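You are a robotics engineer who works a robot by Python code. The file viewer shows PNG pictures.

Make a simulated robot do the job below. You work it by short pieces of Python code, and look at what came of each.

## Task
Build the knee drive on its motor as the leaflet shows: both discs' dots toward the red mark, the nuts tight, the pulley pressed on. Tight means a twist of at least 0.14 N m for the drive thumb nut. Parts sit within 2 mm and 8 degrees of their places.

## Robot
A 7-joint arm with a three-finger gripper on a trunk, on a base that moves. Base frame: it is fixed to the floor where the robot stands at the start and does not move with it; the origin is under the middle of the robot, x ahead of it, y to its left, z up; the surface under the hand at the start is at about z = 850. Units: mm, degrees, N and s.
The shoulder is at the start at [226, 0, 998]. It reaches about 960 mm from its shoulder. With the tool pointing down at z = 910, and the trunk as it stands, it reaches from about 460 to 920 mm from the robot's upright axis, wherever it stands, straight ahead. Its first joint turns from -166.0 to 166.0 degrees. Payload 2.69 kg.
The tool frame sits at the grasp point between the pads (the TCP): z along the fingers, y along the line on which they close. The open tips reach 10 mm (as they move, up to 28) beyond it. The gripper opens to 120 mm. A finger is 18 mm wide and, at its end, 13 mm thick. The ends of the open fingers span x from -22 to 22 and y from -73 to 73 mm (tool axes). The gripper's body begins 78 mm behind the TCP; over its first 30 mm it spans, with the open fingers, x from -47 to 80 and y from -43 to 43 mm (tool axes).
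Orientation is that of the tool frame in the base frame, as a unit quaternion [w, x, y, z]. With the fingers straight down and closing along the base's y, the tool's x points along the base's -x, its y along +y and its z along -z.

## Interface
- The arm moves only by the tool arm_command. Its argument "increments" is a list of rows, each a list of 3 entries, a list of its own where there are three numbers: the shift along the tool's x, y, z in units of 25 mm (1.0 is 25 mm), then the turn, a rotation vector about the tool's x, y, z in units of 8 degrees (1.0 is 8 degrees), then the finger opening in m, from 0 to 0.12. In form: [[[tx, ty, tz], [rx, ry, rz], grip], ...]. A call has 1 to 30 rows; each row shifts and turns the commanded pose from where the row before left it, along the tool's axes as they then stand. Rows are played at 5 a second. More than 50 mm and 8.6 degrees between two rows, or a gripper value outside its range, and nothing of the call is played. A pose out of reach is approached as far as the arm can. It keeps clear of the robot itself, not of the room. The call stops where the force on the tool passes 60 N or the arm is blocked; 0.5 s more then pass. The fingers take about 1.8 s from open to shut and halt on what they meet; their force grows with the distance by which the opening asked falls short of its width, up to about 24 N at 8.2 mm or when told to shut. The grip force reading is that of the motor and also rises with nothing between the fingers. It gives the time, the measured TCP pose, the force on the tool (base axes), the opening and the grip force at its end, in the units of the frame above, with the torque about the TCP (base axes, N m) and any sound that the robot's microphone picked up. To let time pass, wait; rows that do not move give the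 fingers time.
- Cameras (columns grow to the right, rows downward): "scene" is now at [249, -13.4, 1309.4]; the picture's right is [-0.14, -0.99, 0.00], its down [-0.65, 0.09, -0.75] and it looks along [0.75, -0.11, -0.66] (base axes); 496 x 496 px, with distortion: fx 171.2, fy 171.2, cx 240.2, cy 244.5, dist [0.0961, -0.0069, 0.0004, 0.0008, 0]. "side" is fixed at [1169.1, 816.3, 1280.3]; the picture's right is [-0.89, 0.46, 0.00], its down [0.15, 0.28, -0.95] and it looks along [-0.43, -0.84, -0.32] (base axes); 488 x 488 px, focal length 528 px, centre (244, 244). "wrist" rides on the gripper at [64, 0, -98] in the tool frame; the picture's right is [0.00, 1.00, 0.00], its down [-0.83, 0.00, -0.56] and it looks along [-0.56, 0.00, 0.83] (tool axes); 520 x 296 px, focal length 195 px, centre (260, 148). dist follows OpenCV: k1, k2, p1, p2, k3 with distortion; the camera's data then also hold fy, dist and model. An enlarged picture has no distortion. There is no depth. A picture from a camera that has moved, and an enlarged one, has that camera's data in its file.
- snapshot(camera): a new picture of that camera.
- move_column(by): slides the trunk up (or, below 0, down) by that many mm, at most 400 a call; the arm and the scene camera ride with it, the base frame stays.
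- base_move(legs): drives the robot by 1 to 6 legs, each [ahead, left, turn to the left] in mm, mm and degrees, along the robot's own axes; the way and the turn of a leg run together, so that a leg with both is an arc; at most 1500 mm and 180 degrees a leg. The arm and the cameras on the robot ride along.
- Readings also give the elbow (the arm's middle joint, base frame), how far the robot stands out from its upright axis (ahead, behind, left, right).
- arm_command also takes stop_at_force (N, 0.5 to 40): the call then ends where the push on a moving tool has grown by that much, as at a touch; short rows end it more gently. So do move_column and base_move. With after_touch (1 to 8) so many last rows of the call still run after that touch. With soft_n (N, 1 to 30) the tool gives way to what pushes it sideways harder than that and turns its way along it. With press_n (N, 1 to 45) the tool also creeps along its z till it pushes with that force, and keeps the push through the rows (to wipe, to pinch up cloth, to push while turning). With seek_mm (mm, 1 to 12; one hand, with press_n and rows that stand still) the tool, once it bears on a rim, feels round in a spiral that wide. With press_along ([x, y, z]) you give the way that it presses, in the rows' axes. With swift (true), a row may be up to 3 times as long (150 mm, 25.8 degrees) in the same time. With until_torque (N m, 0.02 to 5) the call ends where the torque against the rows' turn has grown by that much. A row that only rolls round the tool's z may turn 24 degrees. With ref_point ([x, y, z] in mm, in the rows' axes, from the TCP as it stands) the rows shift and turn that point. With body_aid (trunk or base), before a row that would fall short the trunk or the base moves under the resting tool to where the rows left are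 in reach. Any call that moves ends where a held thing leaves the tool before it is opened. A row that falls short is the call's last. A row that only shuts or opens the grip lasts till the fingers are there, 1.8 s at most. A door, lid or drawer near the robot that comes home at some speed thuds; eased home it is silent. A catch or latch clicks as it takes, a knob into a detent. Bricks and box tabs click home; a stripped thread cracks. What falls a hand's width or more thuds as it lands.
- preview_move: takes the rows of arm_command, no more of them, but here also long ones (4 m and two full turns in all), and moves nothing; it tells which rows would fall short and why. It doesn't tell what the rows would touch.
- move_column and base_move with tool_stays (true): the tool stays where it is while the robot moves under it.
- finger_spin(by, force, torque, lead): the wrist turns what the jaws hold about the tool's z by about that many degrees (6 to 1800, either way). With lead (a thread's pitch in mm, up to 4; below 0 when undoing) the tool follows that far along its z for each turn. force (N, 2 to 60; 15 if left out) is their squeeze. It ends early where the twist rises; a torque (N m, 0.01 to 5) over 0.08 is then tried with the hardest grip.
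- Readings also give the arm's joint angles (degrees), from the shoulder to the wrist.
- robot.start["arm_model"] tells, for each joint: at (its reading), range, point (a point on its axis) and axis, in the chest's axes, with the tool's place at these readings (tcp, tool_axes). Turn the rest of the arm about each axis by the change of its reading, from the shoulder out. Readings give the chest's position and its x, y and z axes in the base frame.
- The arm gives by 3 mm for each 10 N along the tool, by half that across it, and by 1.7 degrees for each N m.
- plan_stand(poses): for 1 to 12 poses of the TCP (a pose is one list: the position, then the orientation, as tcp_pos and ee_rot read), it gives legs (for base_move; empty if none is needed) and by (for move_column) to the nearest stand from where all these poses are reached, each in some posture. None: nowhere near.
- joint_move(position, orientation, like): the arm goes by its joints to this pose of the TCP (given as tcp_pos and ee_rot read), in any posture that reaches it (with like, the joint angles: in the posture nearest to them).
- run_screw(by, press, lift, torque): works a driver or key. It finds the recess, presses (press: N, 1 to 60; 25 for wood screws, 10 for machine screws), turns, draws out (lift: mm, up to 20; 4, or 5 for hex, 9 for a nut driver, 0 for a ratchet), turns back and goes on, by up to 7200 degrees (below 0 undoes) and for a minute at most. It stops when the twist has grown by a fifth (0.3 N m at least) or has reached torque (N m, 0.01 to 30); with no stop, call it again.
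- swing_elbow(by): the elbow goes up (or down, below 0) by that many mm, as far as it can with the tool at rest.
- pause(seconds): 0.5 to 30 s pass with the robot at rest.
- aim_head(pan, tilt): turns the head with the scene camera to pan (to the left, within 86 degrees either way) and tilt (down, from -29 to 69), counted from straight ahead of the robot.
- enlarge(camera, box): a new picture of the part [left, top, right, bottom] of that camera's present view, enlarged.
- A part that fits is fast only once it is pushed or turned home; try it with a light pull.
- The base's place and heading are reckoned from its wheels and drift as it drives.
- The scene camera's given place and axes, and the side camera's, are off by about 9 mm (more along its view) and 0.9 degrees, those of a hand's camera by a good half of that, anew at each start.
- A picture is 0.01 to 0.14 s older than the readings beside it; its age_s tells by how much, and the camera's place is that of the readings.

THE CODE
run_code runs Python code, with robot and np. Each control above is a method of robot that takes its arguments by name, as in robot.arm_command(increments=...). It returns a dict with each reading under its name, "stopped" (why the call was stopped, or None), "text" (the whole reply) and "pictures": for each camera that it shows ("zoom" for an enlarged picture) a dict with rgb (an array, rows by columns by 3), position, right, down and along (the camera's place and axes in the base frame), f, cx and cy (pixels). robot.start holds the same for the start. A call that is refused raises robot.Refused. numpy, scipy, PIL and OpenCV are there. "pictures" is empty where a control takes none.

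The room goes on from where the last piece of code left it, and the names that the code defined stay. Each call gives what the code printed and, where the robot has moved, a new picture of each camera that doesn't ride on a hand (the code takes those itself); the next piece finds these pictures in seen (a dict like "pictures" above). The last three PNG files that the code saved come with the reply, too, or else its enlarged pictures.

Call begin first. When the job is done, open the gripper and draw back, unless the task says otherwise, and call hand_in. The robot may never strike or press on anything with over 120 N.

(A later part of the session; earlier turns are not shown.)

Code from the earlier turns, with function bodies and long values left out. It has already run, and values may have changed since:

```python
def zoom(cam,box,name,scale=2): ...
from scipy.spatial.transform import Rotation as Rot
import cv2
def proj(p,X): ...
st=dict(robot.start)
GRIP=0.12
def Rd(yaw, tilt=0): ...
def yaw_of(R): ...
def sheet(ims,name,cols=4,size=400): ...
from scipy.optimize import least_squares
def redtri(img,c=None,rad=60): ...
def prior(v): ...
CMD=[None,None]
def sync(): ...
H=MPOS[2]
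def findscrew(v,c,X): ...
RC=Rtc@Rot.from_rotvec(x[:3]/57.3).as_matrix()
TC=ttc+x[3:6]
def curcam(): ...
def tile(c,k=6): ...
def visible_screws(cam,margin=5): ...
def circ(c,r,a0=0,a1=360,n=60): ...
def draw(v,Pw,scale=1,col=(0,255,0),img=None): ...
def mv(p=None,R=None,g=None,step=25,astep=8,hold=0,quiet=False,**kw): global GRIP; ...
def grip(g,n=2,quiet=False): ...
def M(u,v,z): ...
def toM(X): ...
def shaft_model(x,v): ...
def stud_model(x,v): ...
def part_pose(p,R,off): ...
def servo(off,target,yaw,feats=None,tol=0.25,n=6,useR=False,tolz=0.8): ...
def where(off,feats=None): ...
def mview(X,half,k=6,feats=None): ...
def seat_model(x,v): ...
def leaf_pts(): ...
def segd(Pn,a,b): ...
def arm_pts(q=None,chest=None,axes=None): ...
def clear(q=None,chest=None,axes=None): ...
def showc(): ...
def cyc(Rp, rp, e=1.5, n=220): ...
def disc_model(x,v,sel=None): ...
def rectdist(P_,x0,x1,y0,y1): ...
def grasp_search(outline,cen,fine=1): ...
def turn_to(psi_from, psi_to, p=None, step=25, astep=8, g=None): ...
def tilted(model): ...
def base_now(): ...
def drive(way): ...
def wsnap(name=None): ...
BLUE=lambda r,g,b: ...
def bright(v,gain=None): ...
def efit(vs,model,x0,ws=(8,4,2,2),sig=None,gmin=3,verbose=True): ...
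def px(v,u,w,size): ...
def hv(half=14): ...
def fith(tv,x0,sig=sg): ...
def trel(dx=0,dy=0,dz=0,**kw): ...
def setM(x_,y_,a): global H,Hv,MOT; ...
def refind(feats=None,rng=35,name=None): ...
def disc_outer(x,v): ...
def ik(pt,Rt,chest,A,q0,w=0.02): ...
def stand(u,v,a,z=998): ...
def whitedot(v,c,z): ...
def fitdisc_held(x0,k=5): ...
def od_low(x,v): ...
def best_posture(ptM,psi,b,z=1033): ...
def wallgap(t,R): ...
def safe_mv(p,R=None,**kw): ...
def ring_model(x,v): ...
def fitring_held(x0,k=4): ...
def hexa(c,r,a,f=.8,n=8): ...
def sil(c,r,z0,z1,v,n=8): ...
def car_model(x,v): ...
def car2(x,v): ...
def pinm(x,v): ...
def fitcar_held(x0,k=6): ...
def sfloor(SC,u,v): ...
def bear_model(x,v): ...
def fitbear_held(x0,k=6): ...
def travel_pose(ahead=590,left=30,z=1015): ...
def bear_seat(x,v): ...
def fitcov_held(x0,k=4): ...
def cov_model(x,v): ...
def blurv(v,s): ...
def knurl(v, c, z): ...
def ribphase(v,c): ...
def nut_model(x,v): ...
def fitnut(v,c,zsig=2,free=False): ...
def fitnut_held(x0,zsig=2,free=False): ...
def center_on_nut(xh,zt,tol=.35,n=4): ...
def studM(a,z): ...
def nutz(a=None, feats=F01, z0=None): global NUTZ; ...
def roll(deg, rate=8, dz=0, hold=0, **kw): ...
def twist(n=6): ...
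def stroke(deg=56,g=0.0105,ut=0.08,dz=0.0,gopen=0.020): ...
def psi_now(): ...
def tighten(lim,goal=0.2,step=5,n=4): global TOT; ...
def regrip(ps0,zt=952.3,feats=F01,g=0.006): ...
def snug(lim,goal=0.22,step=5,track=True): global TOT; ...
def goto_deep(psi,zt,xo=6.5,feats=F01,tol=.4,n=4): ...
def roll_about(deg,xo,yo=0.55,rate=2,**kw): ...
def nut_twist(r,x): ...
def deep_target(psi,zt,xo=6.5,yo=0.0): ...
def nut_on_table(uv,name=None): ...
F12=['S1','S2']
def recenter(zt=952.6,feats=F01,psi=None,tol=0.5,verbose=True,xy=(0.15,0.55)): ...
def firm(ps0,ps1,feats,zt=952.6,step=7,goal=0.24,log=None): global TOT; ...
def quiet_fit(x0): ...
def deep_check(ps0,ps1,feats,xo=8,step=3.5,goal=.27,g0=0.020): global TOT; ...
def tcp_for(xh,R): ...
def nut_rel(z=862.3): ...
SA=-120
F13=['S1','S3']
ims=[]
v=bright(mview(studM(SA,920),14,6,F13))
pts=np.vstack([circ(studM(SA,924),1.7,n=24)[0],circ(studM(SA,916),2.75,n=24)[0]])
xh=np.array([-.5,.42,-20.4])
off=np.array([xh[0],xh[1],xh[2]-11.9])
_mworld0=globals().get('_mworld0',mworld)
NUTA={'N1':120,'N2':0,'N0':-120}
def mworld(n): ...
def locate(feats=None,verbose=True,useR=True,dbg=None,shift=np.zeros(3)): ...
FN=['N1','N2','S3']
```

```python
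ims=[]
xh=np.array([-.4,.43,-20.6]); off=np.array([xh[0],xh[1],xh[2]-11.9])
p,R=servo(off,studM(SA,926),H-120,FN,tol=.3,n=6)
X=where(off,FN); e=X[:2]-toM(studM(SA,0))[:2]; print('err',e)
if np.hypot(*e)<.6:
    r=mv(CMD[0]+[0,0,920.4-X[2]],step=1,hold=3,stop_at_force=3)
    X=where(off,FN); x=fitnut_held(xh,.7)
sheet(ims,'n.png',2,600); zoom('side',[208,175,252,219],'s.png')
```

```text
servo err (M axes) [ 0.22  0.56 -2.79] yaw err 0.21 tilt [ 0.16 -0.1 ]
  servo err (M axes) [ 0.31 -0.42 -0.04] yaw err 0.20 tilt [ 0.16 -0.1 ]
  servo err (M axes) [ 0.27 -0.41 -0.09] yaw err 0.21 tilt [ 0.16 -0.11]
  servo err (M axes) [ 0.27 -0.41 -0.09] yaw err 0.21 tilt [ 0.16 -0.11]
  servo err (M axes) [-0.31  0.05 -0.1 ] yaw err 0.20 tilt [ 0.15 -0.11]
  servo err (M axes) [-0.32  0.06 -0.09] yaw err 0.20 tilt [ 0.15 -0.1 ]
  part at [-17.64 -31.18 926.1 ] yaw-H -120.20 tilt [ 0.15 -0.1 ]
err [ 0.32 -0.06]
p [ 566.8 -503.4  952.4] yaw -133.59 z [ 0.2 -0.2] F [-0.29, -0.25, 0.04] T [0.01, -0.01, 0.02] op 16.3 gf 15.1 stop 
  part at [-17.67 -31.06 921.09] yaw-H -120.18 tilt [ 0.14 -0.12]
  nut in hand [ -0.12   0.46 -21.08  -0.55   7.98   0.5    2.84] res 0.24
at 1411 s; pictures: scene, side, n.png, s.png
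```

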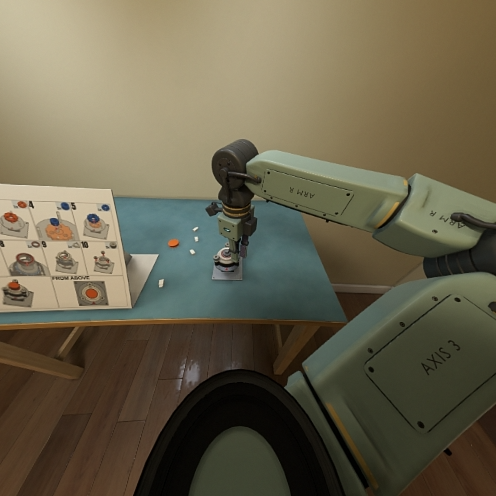

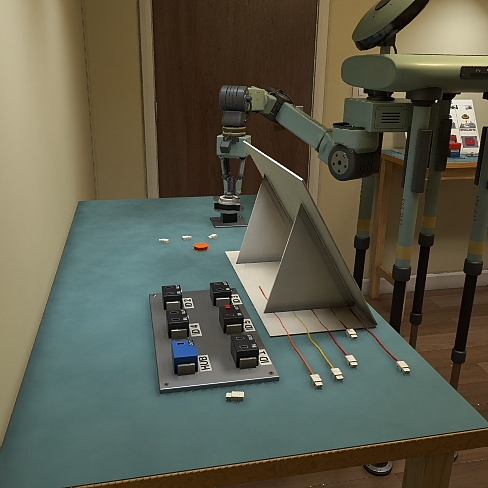

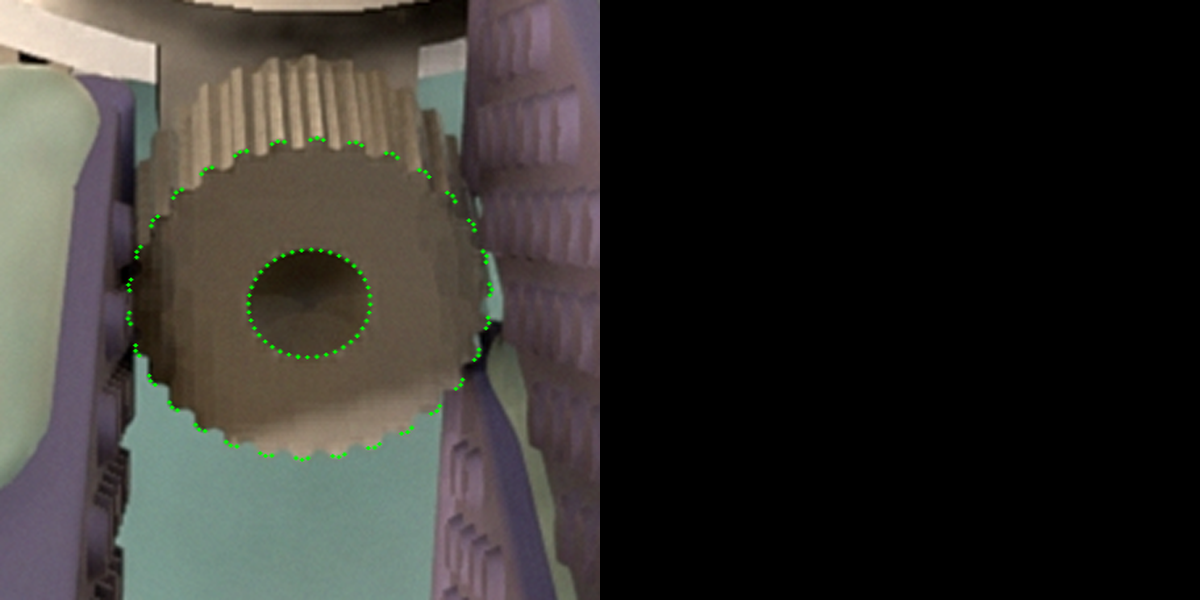

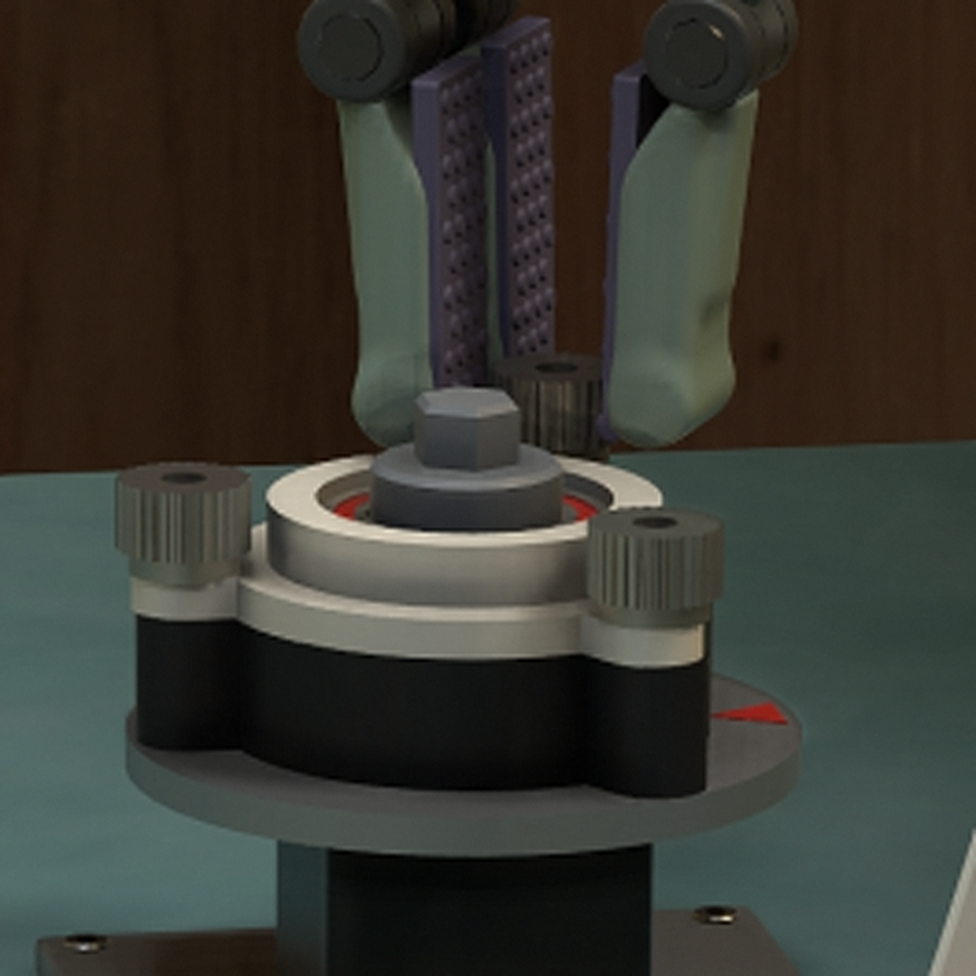

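```python
ims=[]
grip(0.0198,4); NUTZ=931; TOT=0
p,R=nutz(feats=FN)
roll(-6,6,0,hold=1); recenter(952.6,FN,-114); recenter(952.6,FN,-114)
if abs(NUTZ-931)<.8:
  for i in range(8):
    s,d=stroke(dz=0.2); TOT+=d
    if s: break
    recenter(952.6,FN,-114)
    if i==3: nutz(feats=FN)
print('TOT',TOT)
if not s: p,R=nutz(feats=FN)
sheet(ims,'n.png',3,600); zoom('side',[208,175,252,219],'s.png')
```

```text
p [ 566.3 -502.8  953.6] yaw -133.59 z [-0.4 -0. ] F [-0.18, 0.03, 0.05] T [-0.01, 0.0, 0.03] op 19.4 gf 0.0 stop 
  nut top: free fit [ -0.13  -0.27 930.54] on axis z 931.10 (side 0.00) rib 11.9 res 0.20 | tcp [ -0.81  -0.09 953.72] psi -120.2
   off [-0.96 -0.62  1.15] psi -114.2 tilt [-0.07 -0.08]
   off [ 0.22 -0.61  0.01] psi -114.3 tilt [-0.09 -0.06]
  stroke 56 op 15.1 gf 11.8 T [-0.03, -0.11, 0.01] F [3.5, -0.6, 0.8] 
   off [ 0.22 -0.21  0.22] psi -114.0 tilt [-0.12  0.04]
  stroke 56 op 16.4 gf 14.0 T [0.0, -0.02, 0.02] F [0.7, 0.2, 0.8] 
   off [0.27 0.26 0.21] psi -114.0 tilt [-0.13  0.06]
  stroke 56 op 15.2 gf 11.5 T [0.03, -0.08, 0.0] F [3.6, 2.4, 0.2] 
   off [-0.3   0.2   0.77] psi -114.0 tilt [ 0.02 -0.  ]
  stroke 56 op 15.8 gf 13.9 T [-0.01, 0.01, 0.0] F [0.9, 2.0, 0.0] 
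   off [ 0.59 -0.19  0.41] psi -114.2 tilt [-0.09  0.13]
  nut top: free fit [ -0.16  -0.35 929.85] on axis z 930.56 (side 0.04) rib 1.4 res 0.16 | tcp [  0.08   0.05 952.96] psi -114.1
  stroke 56 op 15.1 gf 11.5 T [0.01, -0.13, 0.02] F [4.2, 2.0, 0.1] 
   off [-0.44  0.31  1.18] psi -113.9 tilt [-0.12  0.14]
  stroke 56 op 16.0 gf 14.9 T [0.13, -0.03, 0.05] F [0.8, 2.2, 0.0] 
   off [ 0.3  -0.05  0.31] psi -114.1 tilt [-0.03 -0.09]
  stroke 56 op 15.7 gf 11.5 T [0.01, -0.01, 0.02] F [1.4, 1.3, 0.3] 
   off [-0.28 -0.3   0.91] psi -114.2 tilt [-0.21 -0.13]
  stroke 56 op 15.8 gf 13.9 T [0.04, 0.01, 0.01] F [0.0, 0.1, -0.6] 
   off [0.43 0.2  0.11] psi -114.1 tilt [-0.31 -0.17]
TOT 448.9241173195618
  nut top: free fit [ -0.16  -0.31 929.41] on axis z 930.04 (side 0.06) rib 0.4 res 0.13 | tcp [ -0.01   0.56 952.71] psi -114.1
at 1464 s; pictures: scene, side, n.png, s.png
```

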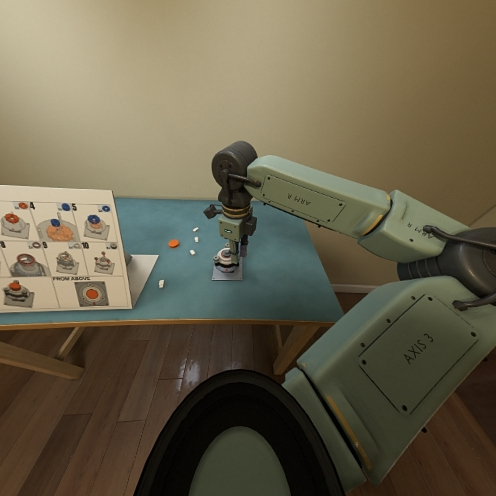

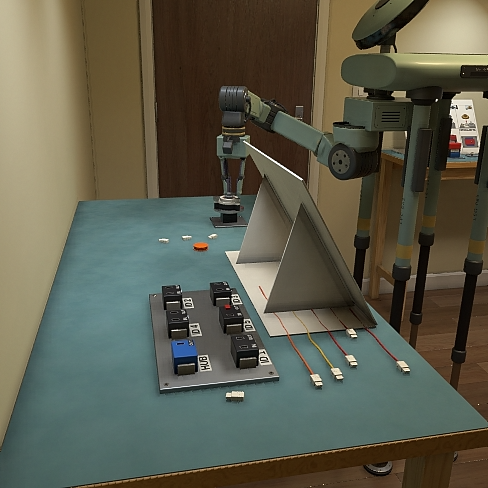

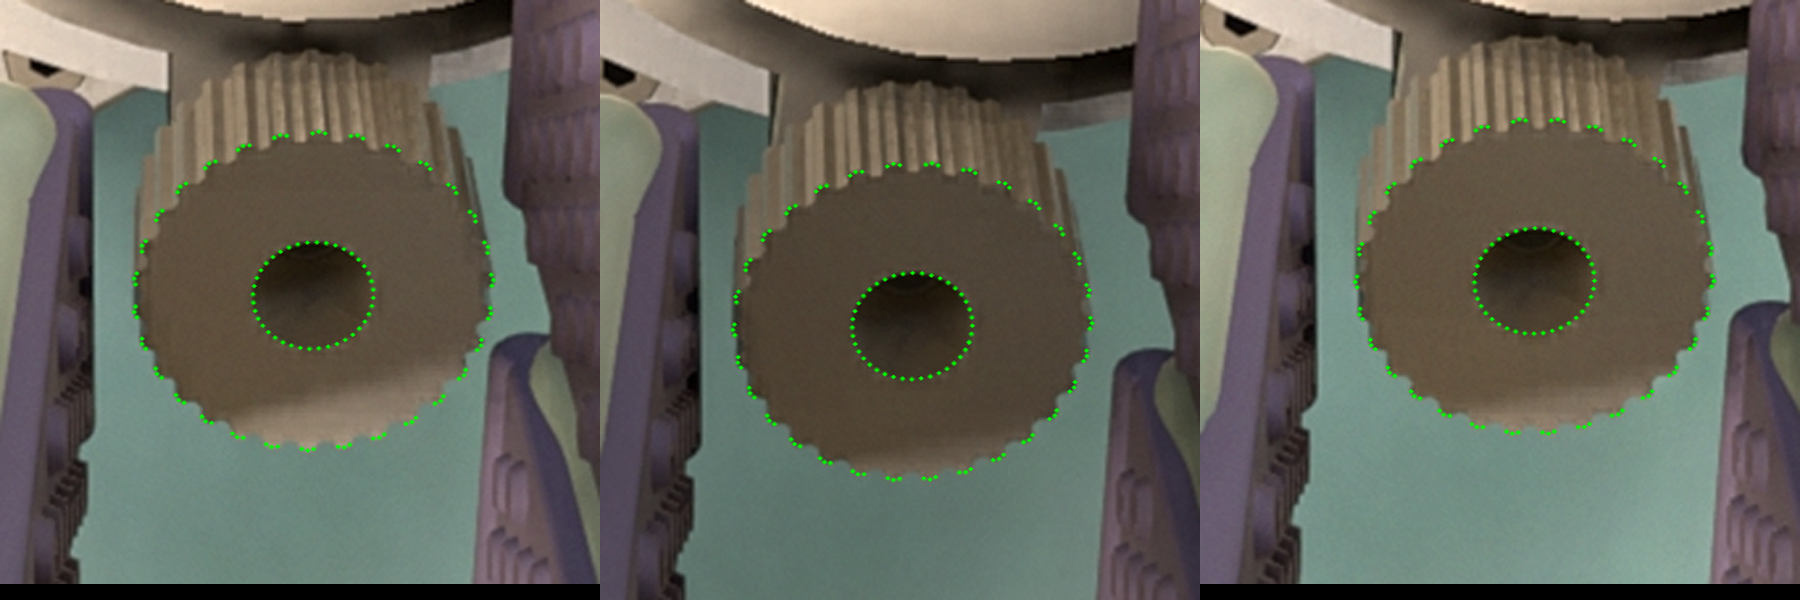

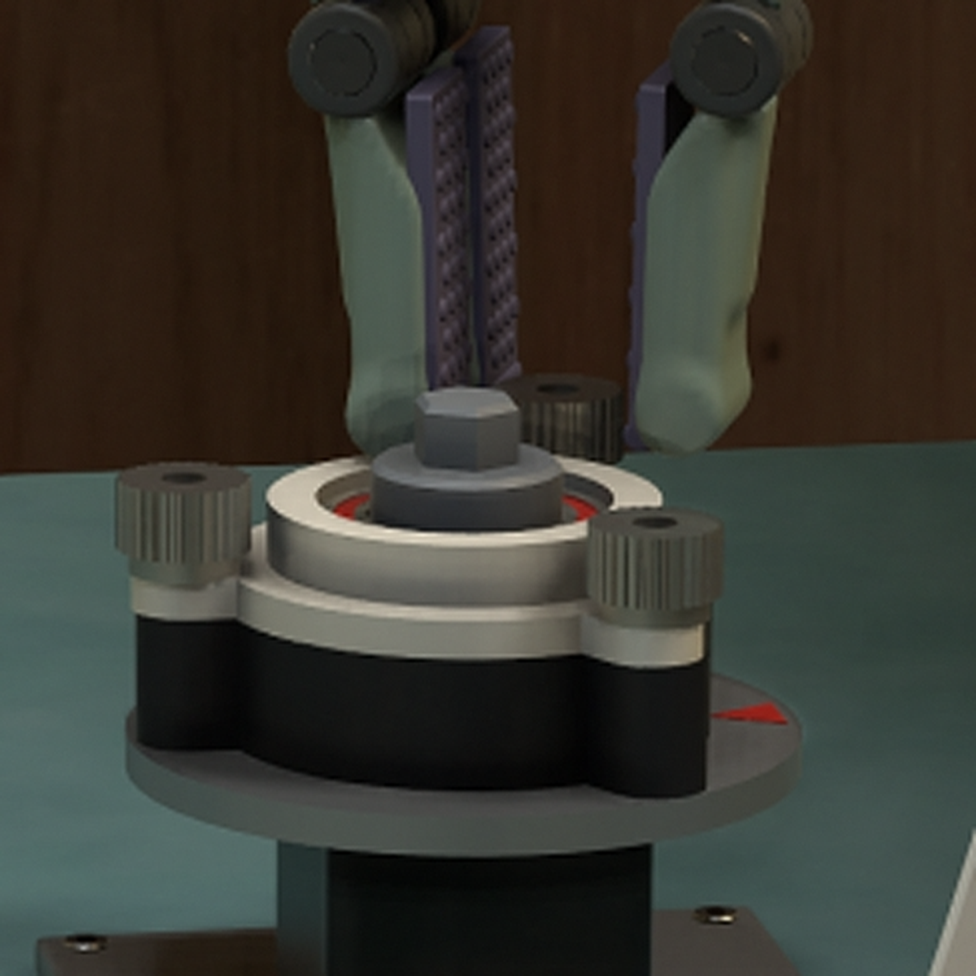

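```python
ims=[]
for i in range(16):
    s,d=stroke(dz=0.2); TOT+=d
    if s: break
    recenter(952.4,FN,-114)
    if i in (5,11): nutz(feats=FN)
print('TOT',TOT)
if not s: p,R=nutz(feats=FN)
sheet(ims,'n.png',3,600); zoom('side',[208,175,252,219],'s.png')
```

```text
stroke 56 op 15.1 gf 11.4 T [-0.03, 0.0, 0.03] F [-0.1, 0.4, 0.2] 
   off [ 0.3  -0.55  1.02] psi -114.2 tilt [-0.14  0.09]
  stroke 56 op 16.2 gf 14.1 T [-0.02, -0.1, 0.02] F [3.0, -0.1, 1.0] 
   off [-0.05  0.18  0.72] psi -114.3 tilt [-0.2 -0. ]
  stroke 56 op 15.6 gf 11.3 T [0.01, -0.08, 0.01] F [0.7, -0.4, 0.2] 
   off [0.38 0.3  0.88] psi -114.5 tilt [-0.09 -0.08]
  stroke 56 op 15.6 gf 13.6 T [0.07, -0.08, 0.06] F [5.1, 2.6, -0.7] 
   off [-0.01  0.09  0.27] psi -114.2 tilt [0.06 0.06]
  stroke 56 op 15.5 gf 12.1 T [0.02, 0.0, 0.02] F [0.4, -0.2, -0.3] 
   off [ 0.07 -0.    0.31] psi -114.0 tilt [-0.04 -0.06]
  stroke 56 op 15.1 gf 11.5 T [0.1, 0.03, 0.01] F [0.1, 2.4, -3.1] 
   off [-0.37  0.06  0.99] psi -114.1 tilt [-0.12 -0.12]
  nut top: free fit [ -0.15  -0.31 928.69] on axis z 929.32 (side 0.05) rib 2.0 res 0.19 | tcp [  0.03   0.35 952.54] psi -114.1
  stroke 56 op 16.0 gf 14.0 T [0.01, -0.02, 0.03] F [0.5, 0.9, 0.9] 
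   off [ 0.25 -0.02  0.82] psi -114.0 tilt [-0.07  0.17]
  stroke 56 op 15.5 gf 12.1 T [0.03, 0.0, 0.01] F [0.1, -0.6, 1.0] 
   off [ 0.33 -0.04  0.39] psi -114.1 tilt [-0.05  0.23]
  stroke 56 op 16.0 gf 14.0 T [-0.02, -0.04, 0.02] F [-0.2, 0.5, 0.6] 
   off [0.26 0.2  1.24] psi -114.5 tilt [-0.17 -0.  ]
  stroke 56 op 15.0 gf 11.2 T [-0.02, -0.04, 0.03] F [1.3, 2.6, 0.9] 
   off [-0.13 -0.17  0.68] psi -114.3 tilt [-0.12 -0.16]
  stroke 56 op 16.0 gf 13.9 T [-0.01, 0.01, -0.01] F [0.5, 0.3, 0.0] 
   off [-0.02 -0.03  0.16] psi -114.1 tilt [-0.09  0.09]
  stroke 56 op 15.4 gf 12.0 T [-0.01, -0.04, 0.02] F [1.5, 1.3, -1.3] 
   off [ 0.15 -0.44  0.35] psi -114.2 tilt [-0.11  0.21]
  nut top: free fit [ -0.15  -0.29 927.98] on axis z 928.60 (side 0.05) rib 7.9 res 0.20 | tcp [ -0.29  -0.08 952.75] psi -114.2
  stroke 56 op 16.0 gf 13.9 T [0.02, -0.03, 0.02] F [0.0, -0.5, -0.3] 
   off [-0.07 -0.12  0.46] psi -114.0 tilt [-0.09  0.16]
  stroke 56 op 15.4 gf 12.3 T [0.0, -0.03, -0.01] F [0.1, 1.0, 0.9] 
   off [0.16 0.05 1.57] psi -114.1 tilt [-0.01  0.08]
  stroke 56 op 16.0 gf 13.7 T [0.03, -0.1, 0.0] F [3.1, -0.2, 1.3] 
   off [-0.56 -0.6   0.39] psi -114.1 tilt [-0.27  0.13]
  stroke 56 op 15.8 gf 12.0 T [0.02, 0.0, 0.07] F [1.1, 0.2, 0.3] 
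   off [0.33 0.08 0.74] psi -114.3 tilt [-0.3   0.15]
TOT 1346.2815445318533
  nut top: free fit [ -0.07  -0.13 927.82] on axis z 928.09 (side 0.03) rib 11.6 res 0.21 | tcp [ -0.12   0.66 952.87] psi -114.3
at 1557 s; pictures: scene, side, n.png, s.png
```

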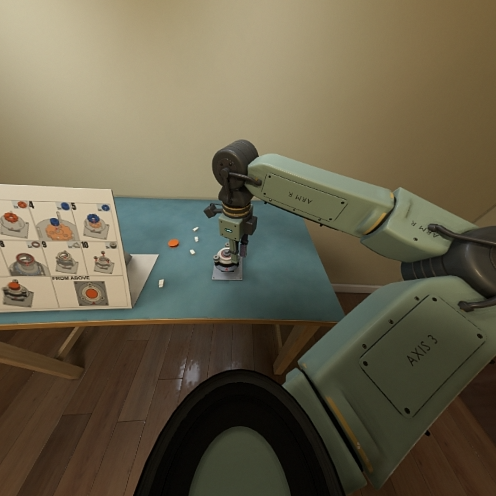

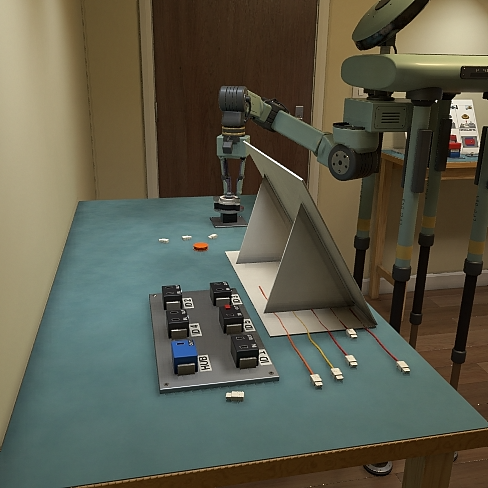

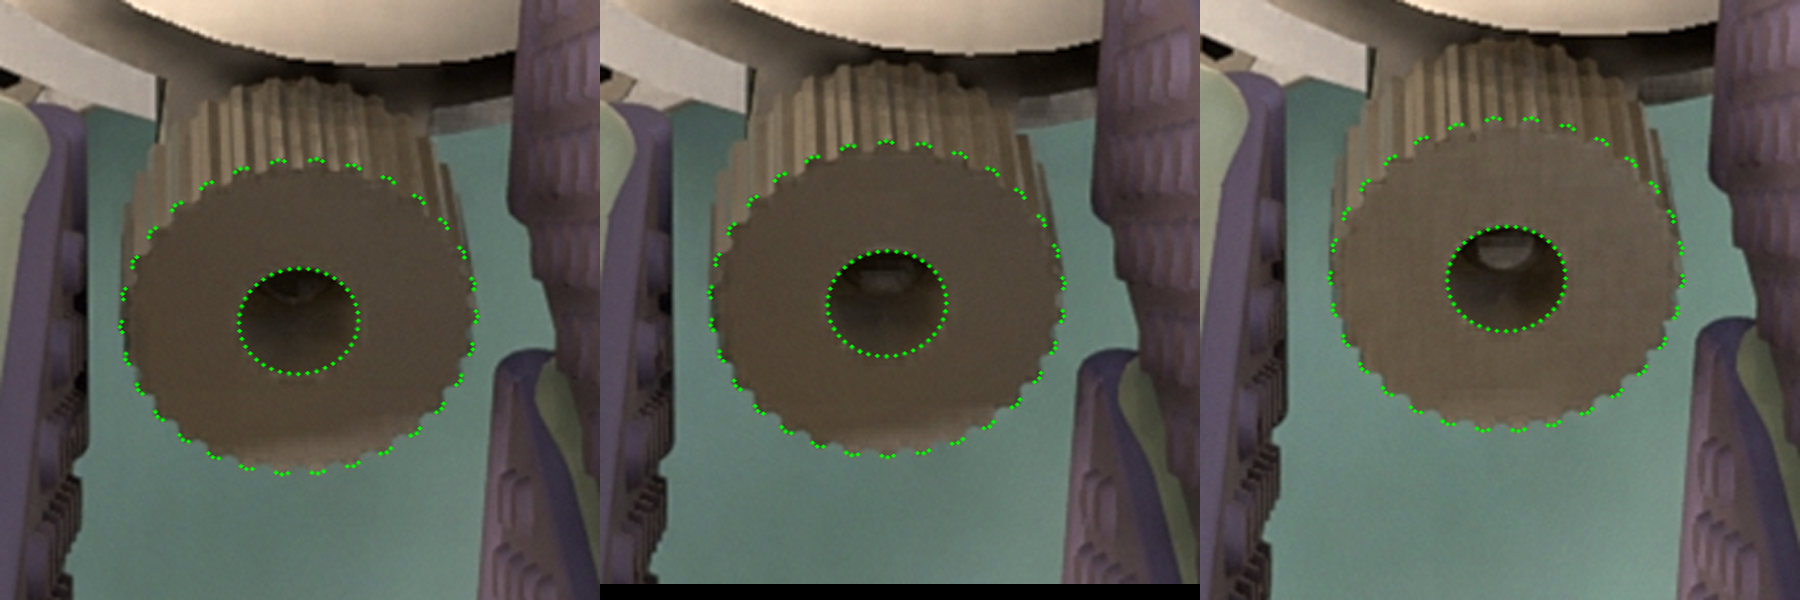

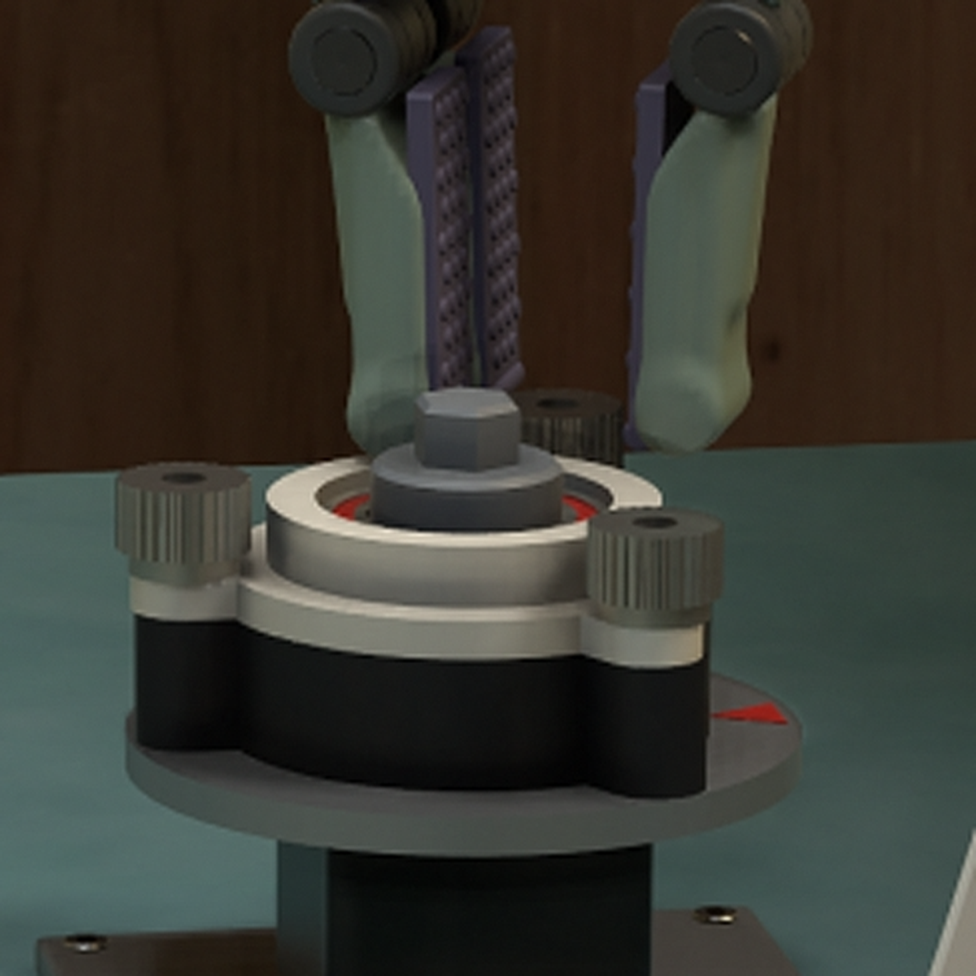

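```python
def firm(ps0,ps1,feats,zt=952.3,step=7,goal=0.24):
    global TOT
    if GRIP<0.015: grip(0.020,3,True)
    d=(ps0-psi_now()+180)%360-180
    if abs(d)>2: roll(-d,14,0,hold=1)
    for k in range(4):
        if not recenter(zt,feats,ps0,tol=.35,verbose=False,xy=(.35,.55)): break
    p,R=locate(feats,verbose=False,useR=False); print(' tcp z %.2f'%p[2])
    if p[2]>952.9: print(' too high'); return []
    grip(0.006,4,True)
    if st['opening']<13: print('lost grip'); return []
    x=quiet_fit([0.3,0.55,928-zt]); n=int((ps0-ps1)/step+.01); out=[]
    for i in range(n):
        r,d=roll_about(step,x[0],x[1],rate=2.4); t=nut_twist(r,x)
        x2=quiet_fit(x[:3]); sl=(x2[3]-x[3]+2.5)%12-2.5; x=x2; TOT+=d-sl; out.append((t,d,sl))
        print('  psi %.0f TOT %.0f twist %.2f slip %.1f/%.1f'%(psi_now(),TOT,t,sl,d),'F',r['force'],'op',st['opening'],'gf',st['grip_force'],'z %.1f'%x[2])
        if st['opening']<13 or r['stopped']: print('stop',r['stopped']); break
        if t>goal+.06 or (len(out)>1 and np.mean([o[0] for o in out[-2:]])>goal): print('  goal'); break
    return out
ims=[]
for k in range(3): o=firm(-114,-170,FN)
sheet(ims[-3:],'n.png',3,600)
```

```text
tcp z 952.53
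  psi -121 TOT 1353 twist -0.00 slip 0.0/6.6 F [1.4, -0.4, 0.8] op 15.5 gf 20.8 z -24.3
  psi -128 TOT 1360 twist 0.02 slip -0.3/7.4 F [-0.1, 0.1, 0.0] op 15.5 gf 20.7 z -25.0
  psi -135 TOT 1367 twist 0.02 slip -0.1/6.9 F [0.4, 1.7, 0.2] op 15.5 gf 20.7 z -24.2
  psi -142 TOT 1375 twist -0.01 slip -0.4/7.0 F [-0.1, -0.7, 0.6] op 15.5 gf 20.7 z -24.3
  psi -149 TOT 1382 twist 0.03 slip -0.1/6.9 F [0.2, -0.7, 3.6] op 15.3 gf 20.7 z -24.2
  psi -156 TOT 1389 twist -0.02 slip -0.1/7.3 F [0.9, -0.1, 0.1] op 15.3 gf 20.3 z -24.1
  psi -163 TOT 1396 twist -0.01 slip 0.0/7.2 F [0.3, -0.4, -0.3] op 15.3 gf 20.8 z -23.9
  psi -170 TOT 1403 twist 0.02 slip -0.2/6.3 F [-0.5, -1.2, 1.7] op 15.3 gf 20.3 z -24.0
 tcp z 952.47
  psi -121 TOT 1410 twist 0.11 slip -0.1/7.0 F [0.1, -1.0, 2.6] op 16.0 gf 23.1 z -24.5
  psi -128 TOT 1417 twist 0.09 slip 0.3/7.4 F [0.9, 0.2, 2.6] op 16.0 gf 24.0 z -24.8
  psi -135 TOT 1423 twist 0.07 slip 0.5/6.7 F [0.6, -1.1, 3.3] op 16.0 gf 23.0 z -24.5
  psi -142 TOT 1430 twist 0.10 slip 0.4/6.7 F [1.2, -0.5, 3.4] op 16.0 gf 23.1 z -24.2
  psi -149 TOT 1436 twist 0.16 slip 1.3/7.1 F [0.3, -0.2, 3.0] op 16.0 gf 23.3 z -24.5
  psi -156 TOT 1442 twist 0.12 slip 0.6/6.8 F [0.0, 0.3, 3.7] op 16.0 gf 23.3 z -24.3
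  psi -163 TOT 1446 twist 0.07 slip 3.0/7.4 F [-2.6, -0.5, 3.6] op 15.9 gf 22.4 z -24.3
  psi -170 TOT 1448 twist 0.06 slip 4.4/6.6 F [-2.0, 0.4, 2.4] op 15.4 gf 21.7 z -24.0
 tcp z 952.41
  psi -120 TOT 1454 twist 0.16 slip 0.4/6.5 F [1.7, 1.1, 3.7] op 15.5 gf 22.3 z -24.5
  psi -127 TOT 1460 twist 0.15 slip 1.1/7.0 F [1.8, 2.2, 3.2] op 15.5 gf 22.3 z -24.4
  psi -135 TOT 1467 twist 0.08 slip 1.2/7.5 F [0.6, 2.0, 3.5] op 15.5 gf 22.6 z -24.5
  psi -142 TOT 1473 twist 0.16 slip 0.9/7.0 F [1.4, 2.2, 1.8] op 15.5 gf 23.4 z -24.4
  psi -148 TOT 1478 twist 0.17 slip 1.2/6.4 F [4.6, 0.8, 4.1] op 16.2 gf 22.2 z -24.3
  psi -155 TOT 1480 twist 0.04 slip 5.4/7.4 F [0.4, 2.0, 2.3] op 15.7 gf 23.2 z -24.3
  psi -163 TOT 1480 twist 0.07 slip 7.0/7.1 F [1.2, 1.8, 3.6] op 15.7 gf 21.9 z -24.3
  psi -169 TOT 1480 twist 0.07 slip 7.0/6.6 F [0.2, 0.7, 3.5] op 15.2 gf 21.9 z -23.8
at 1595 s; pictures: scene, side, n.png
```

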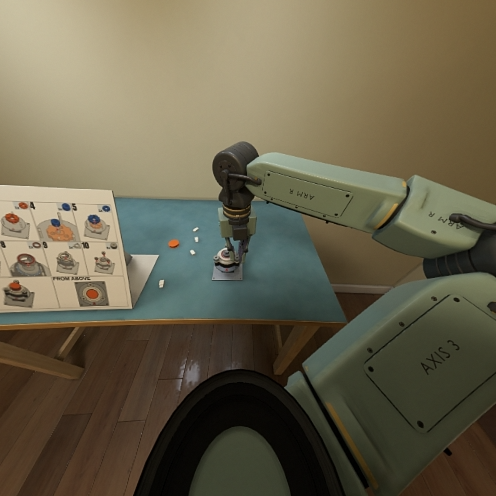

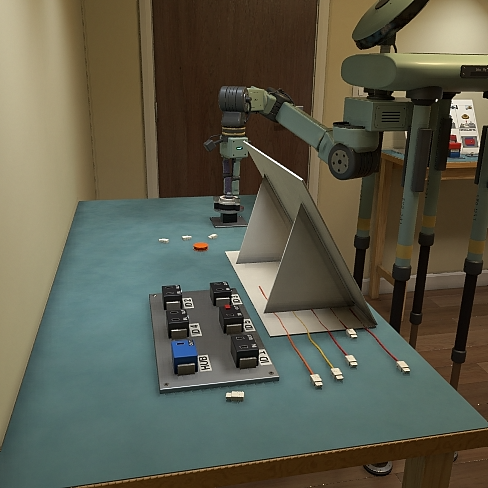

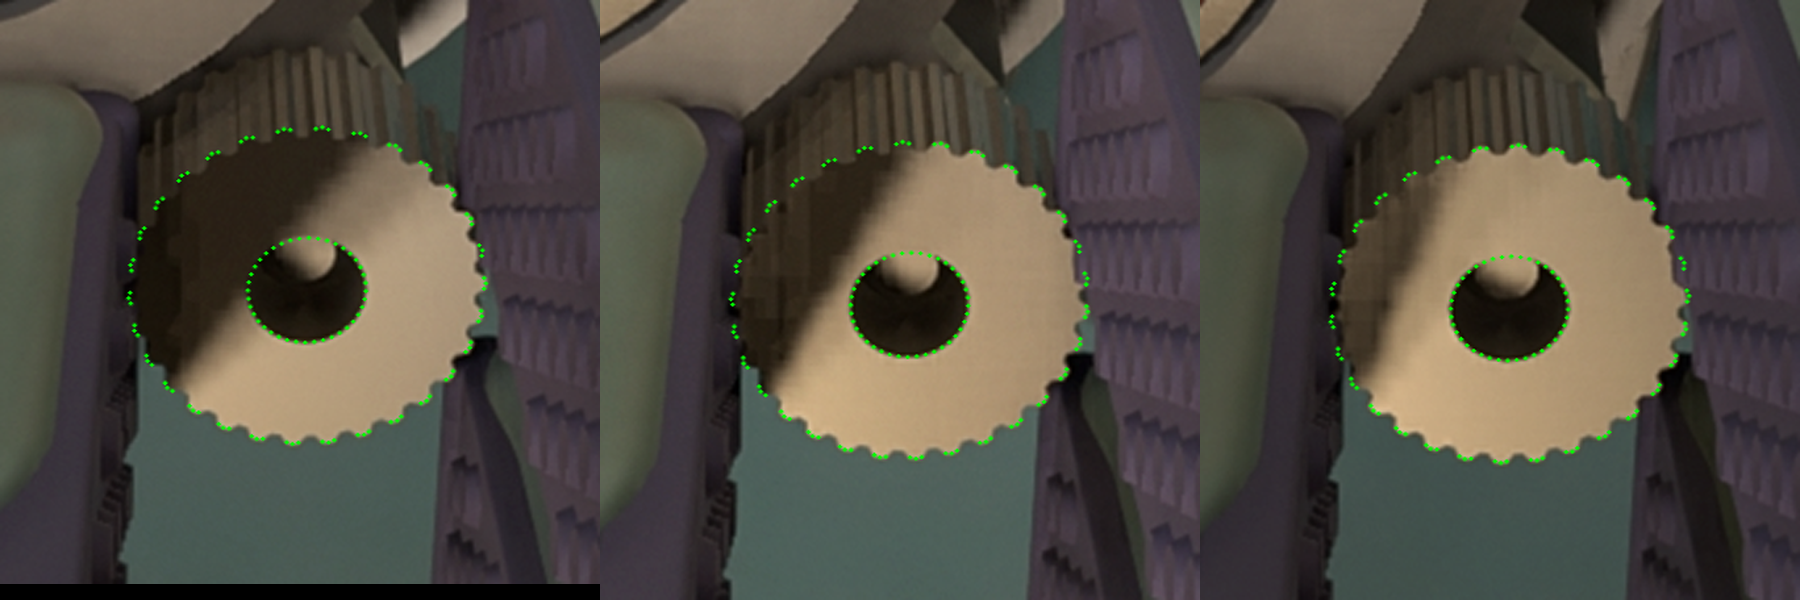

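```python
grip(0.020,3,True); roll(-30,14,0,hold=1); mv(CMD[0]+[0,0,25],step=8,quiet=True)
sync(); r=turn_to(-140,-262,deep_target(-262,975,8),astep=8); showc(); print(st["joints allow a turn about the tool's z of"])
wsnap('w.png'); F30=['S0','S3']; locate(F30,useR=False,dbg='d.png')
```

```text
p [ 566.6 -510.6  975.1] yaw 84.97 z [0.1 0.1] F [0.0, -0.1, 0.2] T [0.03, 0.0, 0.0] op 20.4 gf 0.1 stop 
clear upper,fore,hand,fingers,cam [410. 298. 282. 282. 282.] elbow M [-225. -331. 1163.] q [67.2, 113.0, -69.0, 121.3, -59.6, 94.4, 141.2]
[30.0, -320.0]
loc ['S0', 'S3'] p [ 566.4  -509.86  975.69] yaw 84.99 tilt [0.09 0.03] vs reading [-0.57  0.59  0.72] maxres 0.2
at 1603 s; pictures: scene, side, w.png, d.png
```

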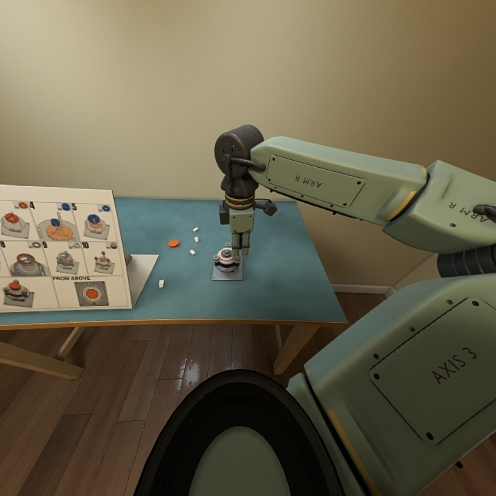

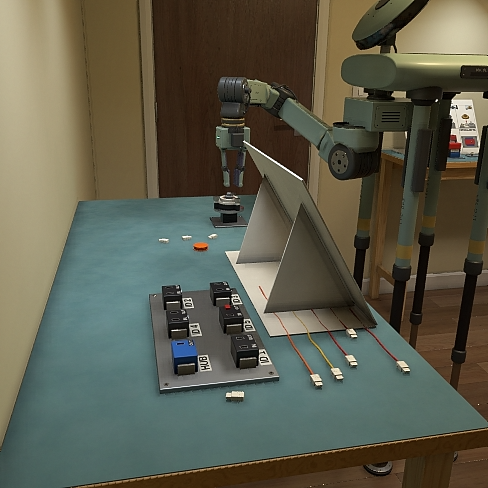

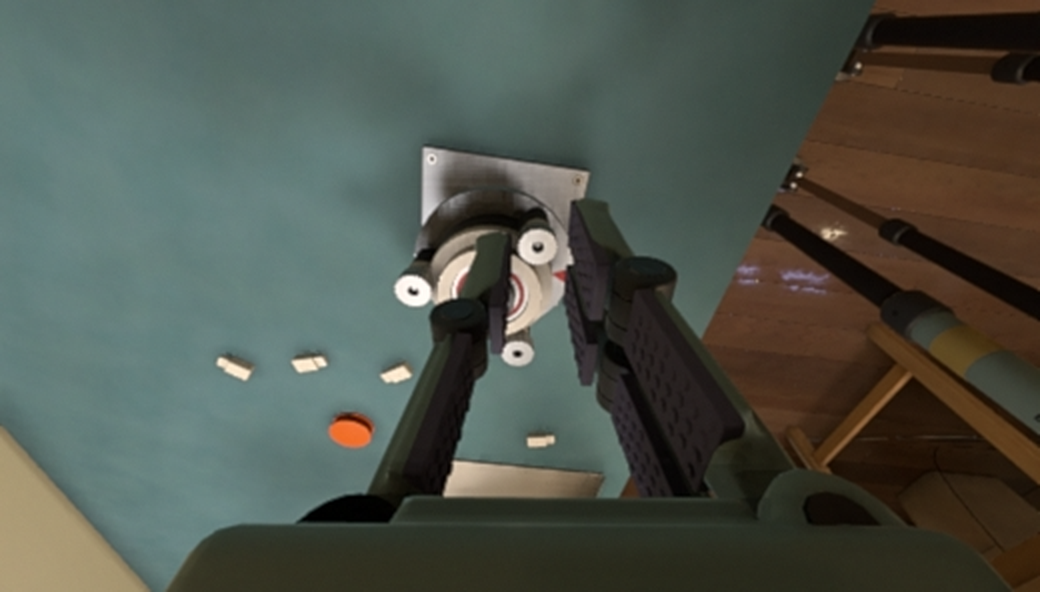

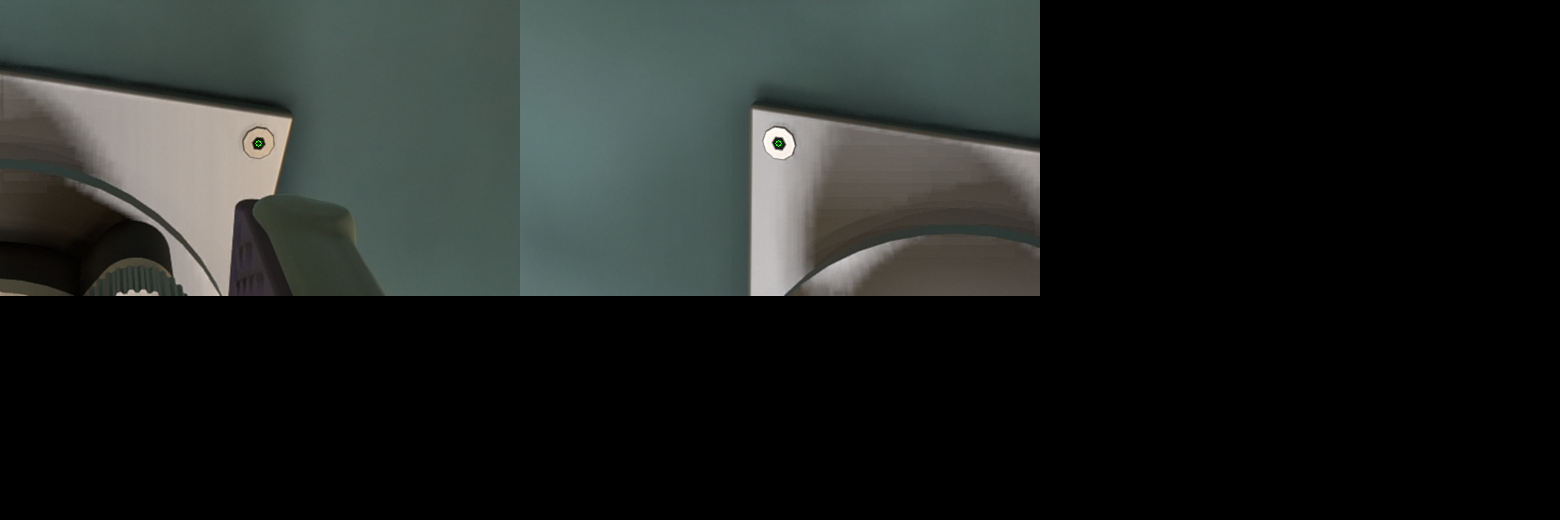

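```python
FD=['S3','N2','N1']; locate(FD,useR=False); ims=[]
mv(deep_target(-262,958,8),step=6,hold=2,quiet=True)
o=deep_check(-262,-287,FD)
sheet(ims[-3:],'n.png',3,600)
```

```text
loc ['S3', 'N2', 'N1'] p [ 566.37 -509.87  975.85] yaw 84.98 tilt [0.09 0.03] vs reading [-0.6   0.58  0.88] maxres 0.3
   err [-1.17  0.23 -4.9 ] ey -0.4 tilt [0.12 0.12]
   err [-0.24 -0.11 -0.23] ey -0.3 tilt [0.13 0.13]
   err [-0.42  0.08 -0.06] ey -0.3 tilt [0.09 0.07]
  in hand [  7.04  -0.09 -18.43   7.84] op 17.3
  psi 95 TOT 1480 twist 0.07 slip 2.3/3.2 F [-0.7, -0.2, 0.1] op 17.3 x [  6.89  -0.1  -18.27] 
  psi 91 TOT 1480 twist 0.04 slip 4.0/3.7 F [0.5, 1.9, 0.4] op 17.0 x [  6.9   -0.06 -18.39] 
  psi 88 TOT 1480 twist 0.04 slip 3.6/3.8 F [-1.2, 0.5, 0.0] op 17.0 x [  7.38  -0.14 -18.33] 
  psi 85 TOT 1480 twist 0.12 slip 3.1/3.0 F [-2.1, -0.1, 1.0] op 16.6 x [  7.73  -0.12 -18.25] 
  psi 81 TOT 1480 twist 0.16 slip 3.6/3.7 F [-0.2, -0.6, 0.7] op 16.6 x [  7.44  -0.11 -18.2 ] 
  psi 78 TOT 1482 twist 0.19 slip 1.5/3.1 F [-0.6, -0.1, -0.1] op 16.6 x [  7.26  -0.09 -18.04] 
  psi 74 TOT 1485 twist 0.19 slip 0.8/3.8 F [-0.9, 0.5, -0.5] op 16.6 x [  7.26  -0.08 -17.96]
at 1612 s; pictures: scene, side, n.png
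```

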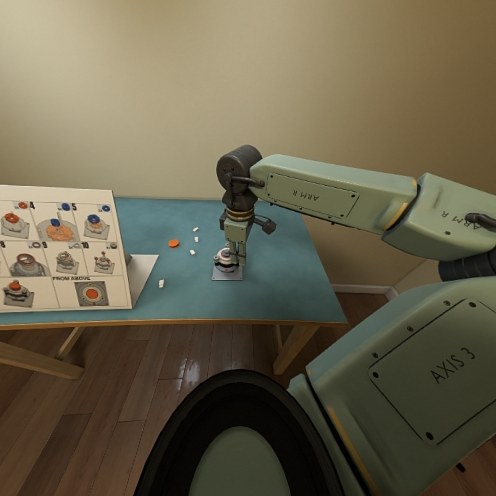

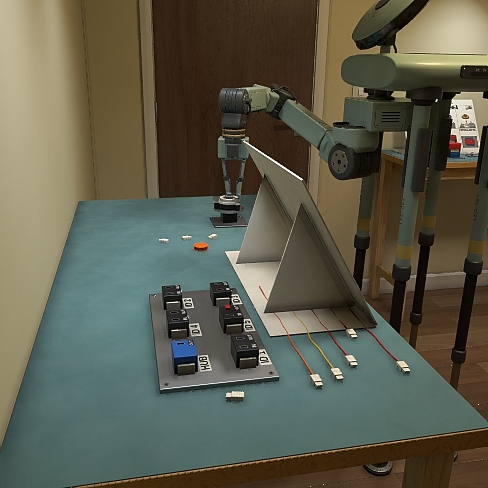

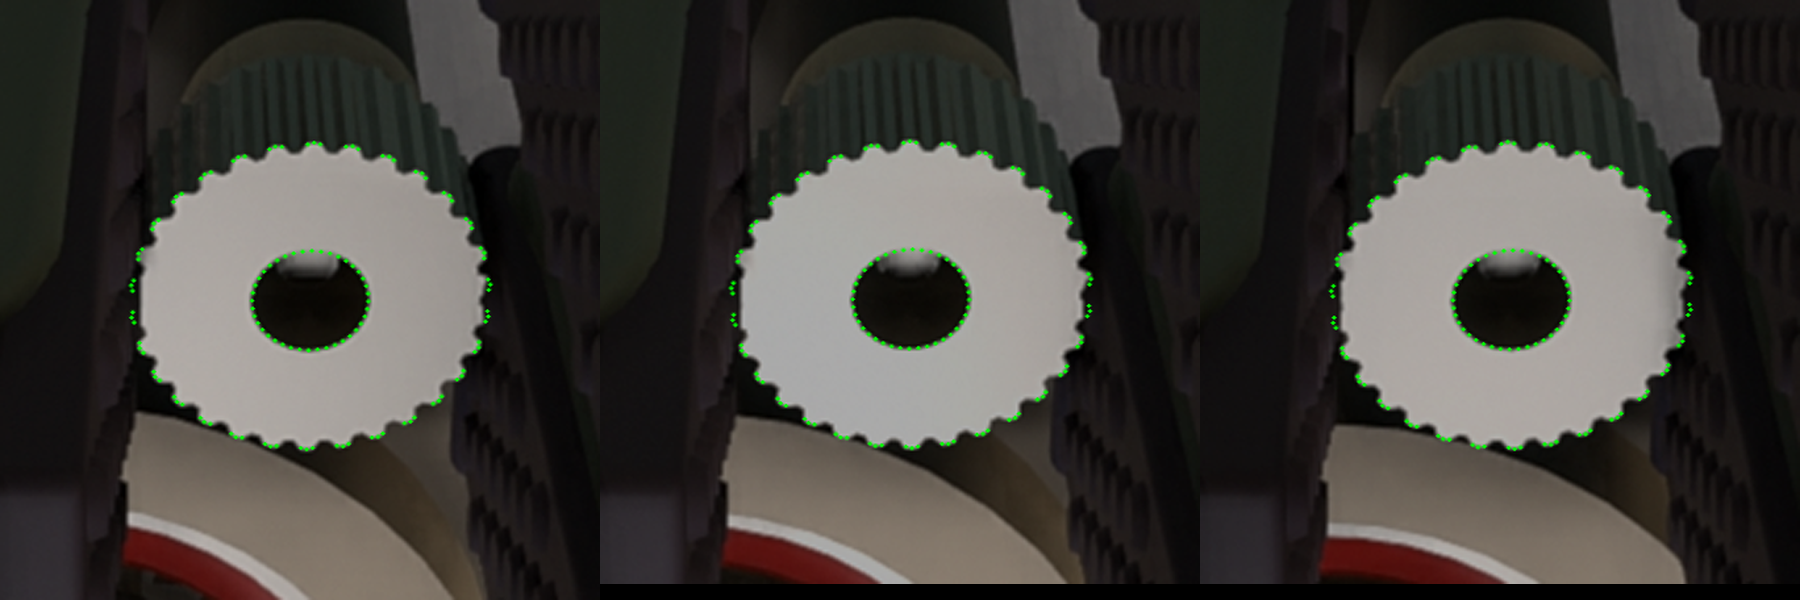

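```python
x=quiet_fit([7.3,0,-18])
for i in range(2):
    r,d=roll_about(1.7,x[0],x[1],rate=1.7); t=nut_twist(r,x)
    x2=quiet_fit(x[:3]); sl=(x2[3]-x[3]+3)%12-3; x=x2; TOT+=d-sl
    print('  psi %.0f TOT %.0f twist %.2f slip %.1f/%.1f'%(psi_now(),TOT,t,sl,d),'F',r['force'],'op',st['opening'],r['stopped'] or '')
grip(0.0195,3,True); roll_about(-10,7.3,0,rate=8); mv(CMD[0]+[0,0,28],step=5,quiet=True)
sync(); r=turn_to(-279,-140,deep_target(-140,972,-7),astep=8); showc()
locate(['N1','N2'],useR=False,dbg='d.png'); wsnap('w.png')
```

```text
psi 72 TOT 1487 twist 0.15 slip 0.2/1.8 F [-0.7, 0.3, -0.2] op 16.6 
  psi 71 TOT 1488 twist 0.22 slip 0.1/1.5 F [-0.9, 0.4, -0.4] op 16.6 
p [ 561.8 -504.   971.6] yaw -153.29 z [0.1 0. ] F [-0.2, -0.6, -0.4] T [0.02, -0.01, 0.01] op 19.7 gf 0.1 stop 
clear upper,fore,hand,fingers,cam [411. 294. 277. 277. 228.] elbow M [-200. -337. 1117.] q [63.4, 104.3, -65.0, 122.8, -64.0, 102.1, 25.2]
loc ['N1', 'N2'] p [ 561.07 -503.77  972.34] yaw -153.21 tilt [ 0.07 -0.01] vs reading [ 0.98 -0.44  0.32] maxres 0.3
at 1621 s; pictures: scene, side, d.png, w.png
```

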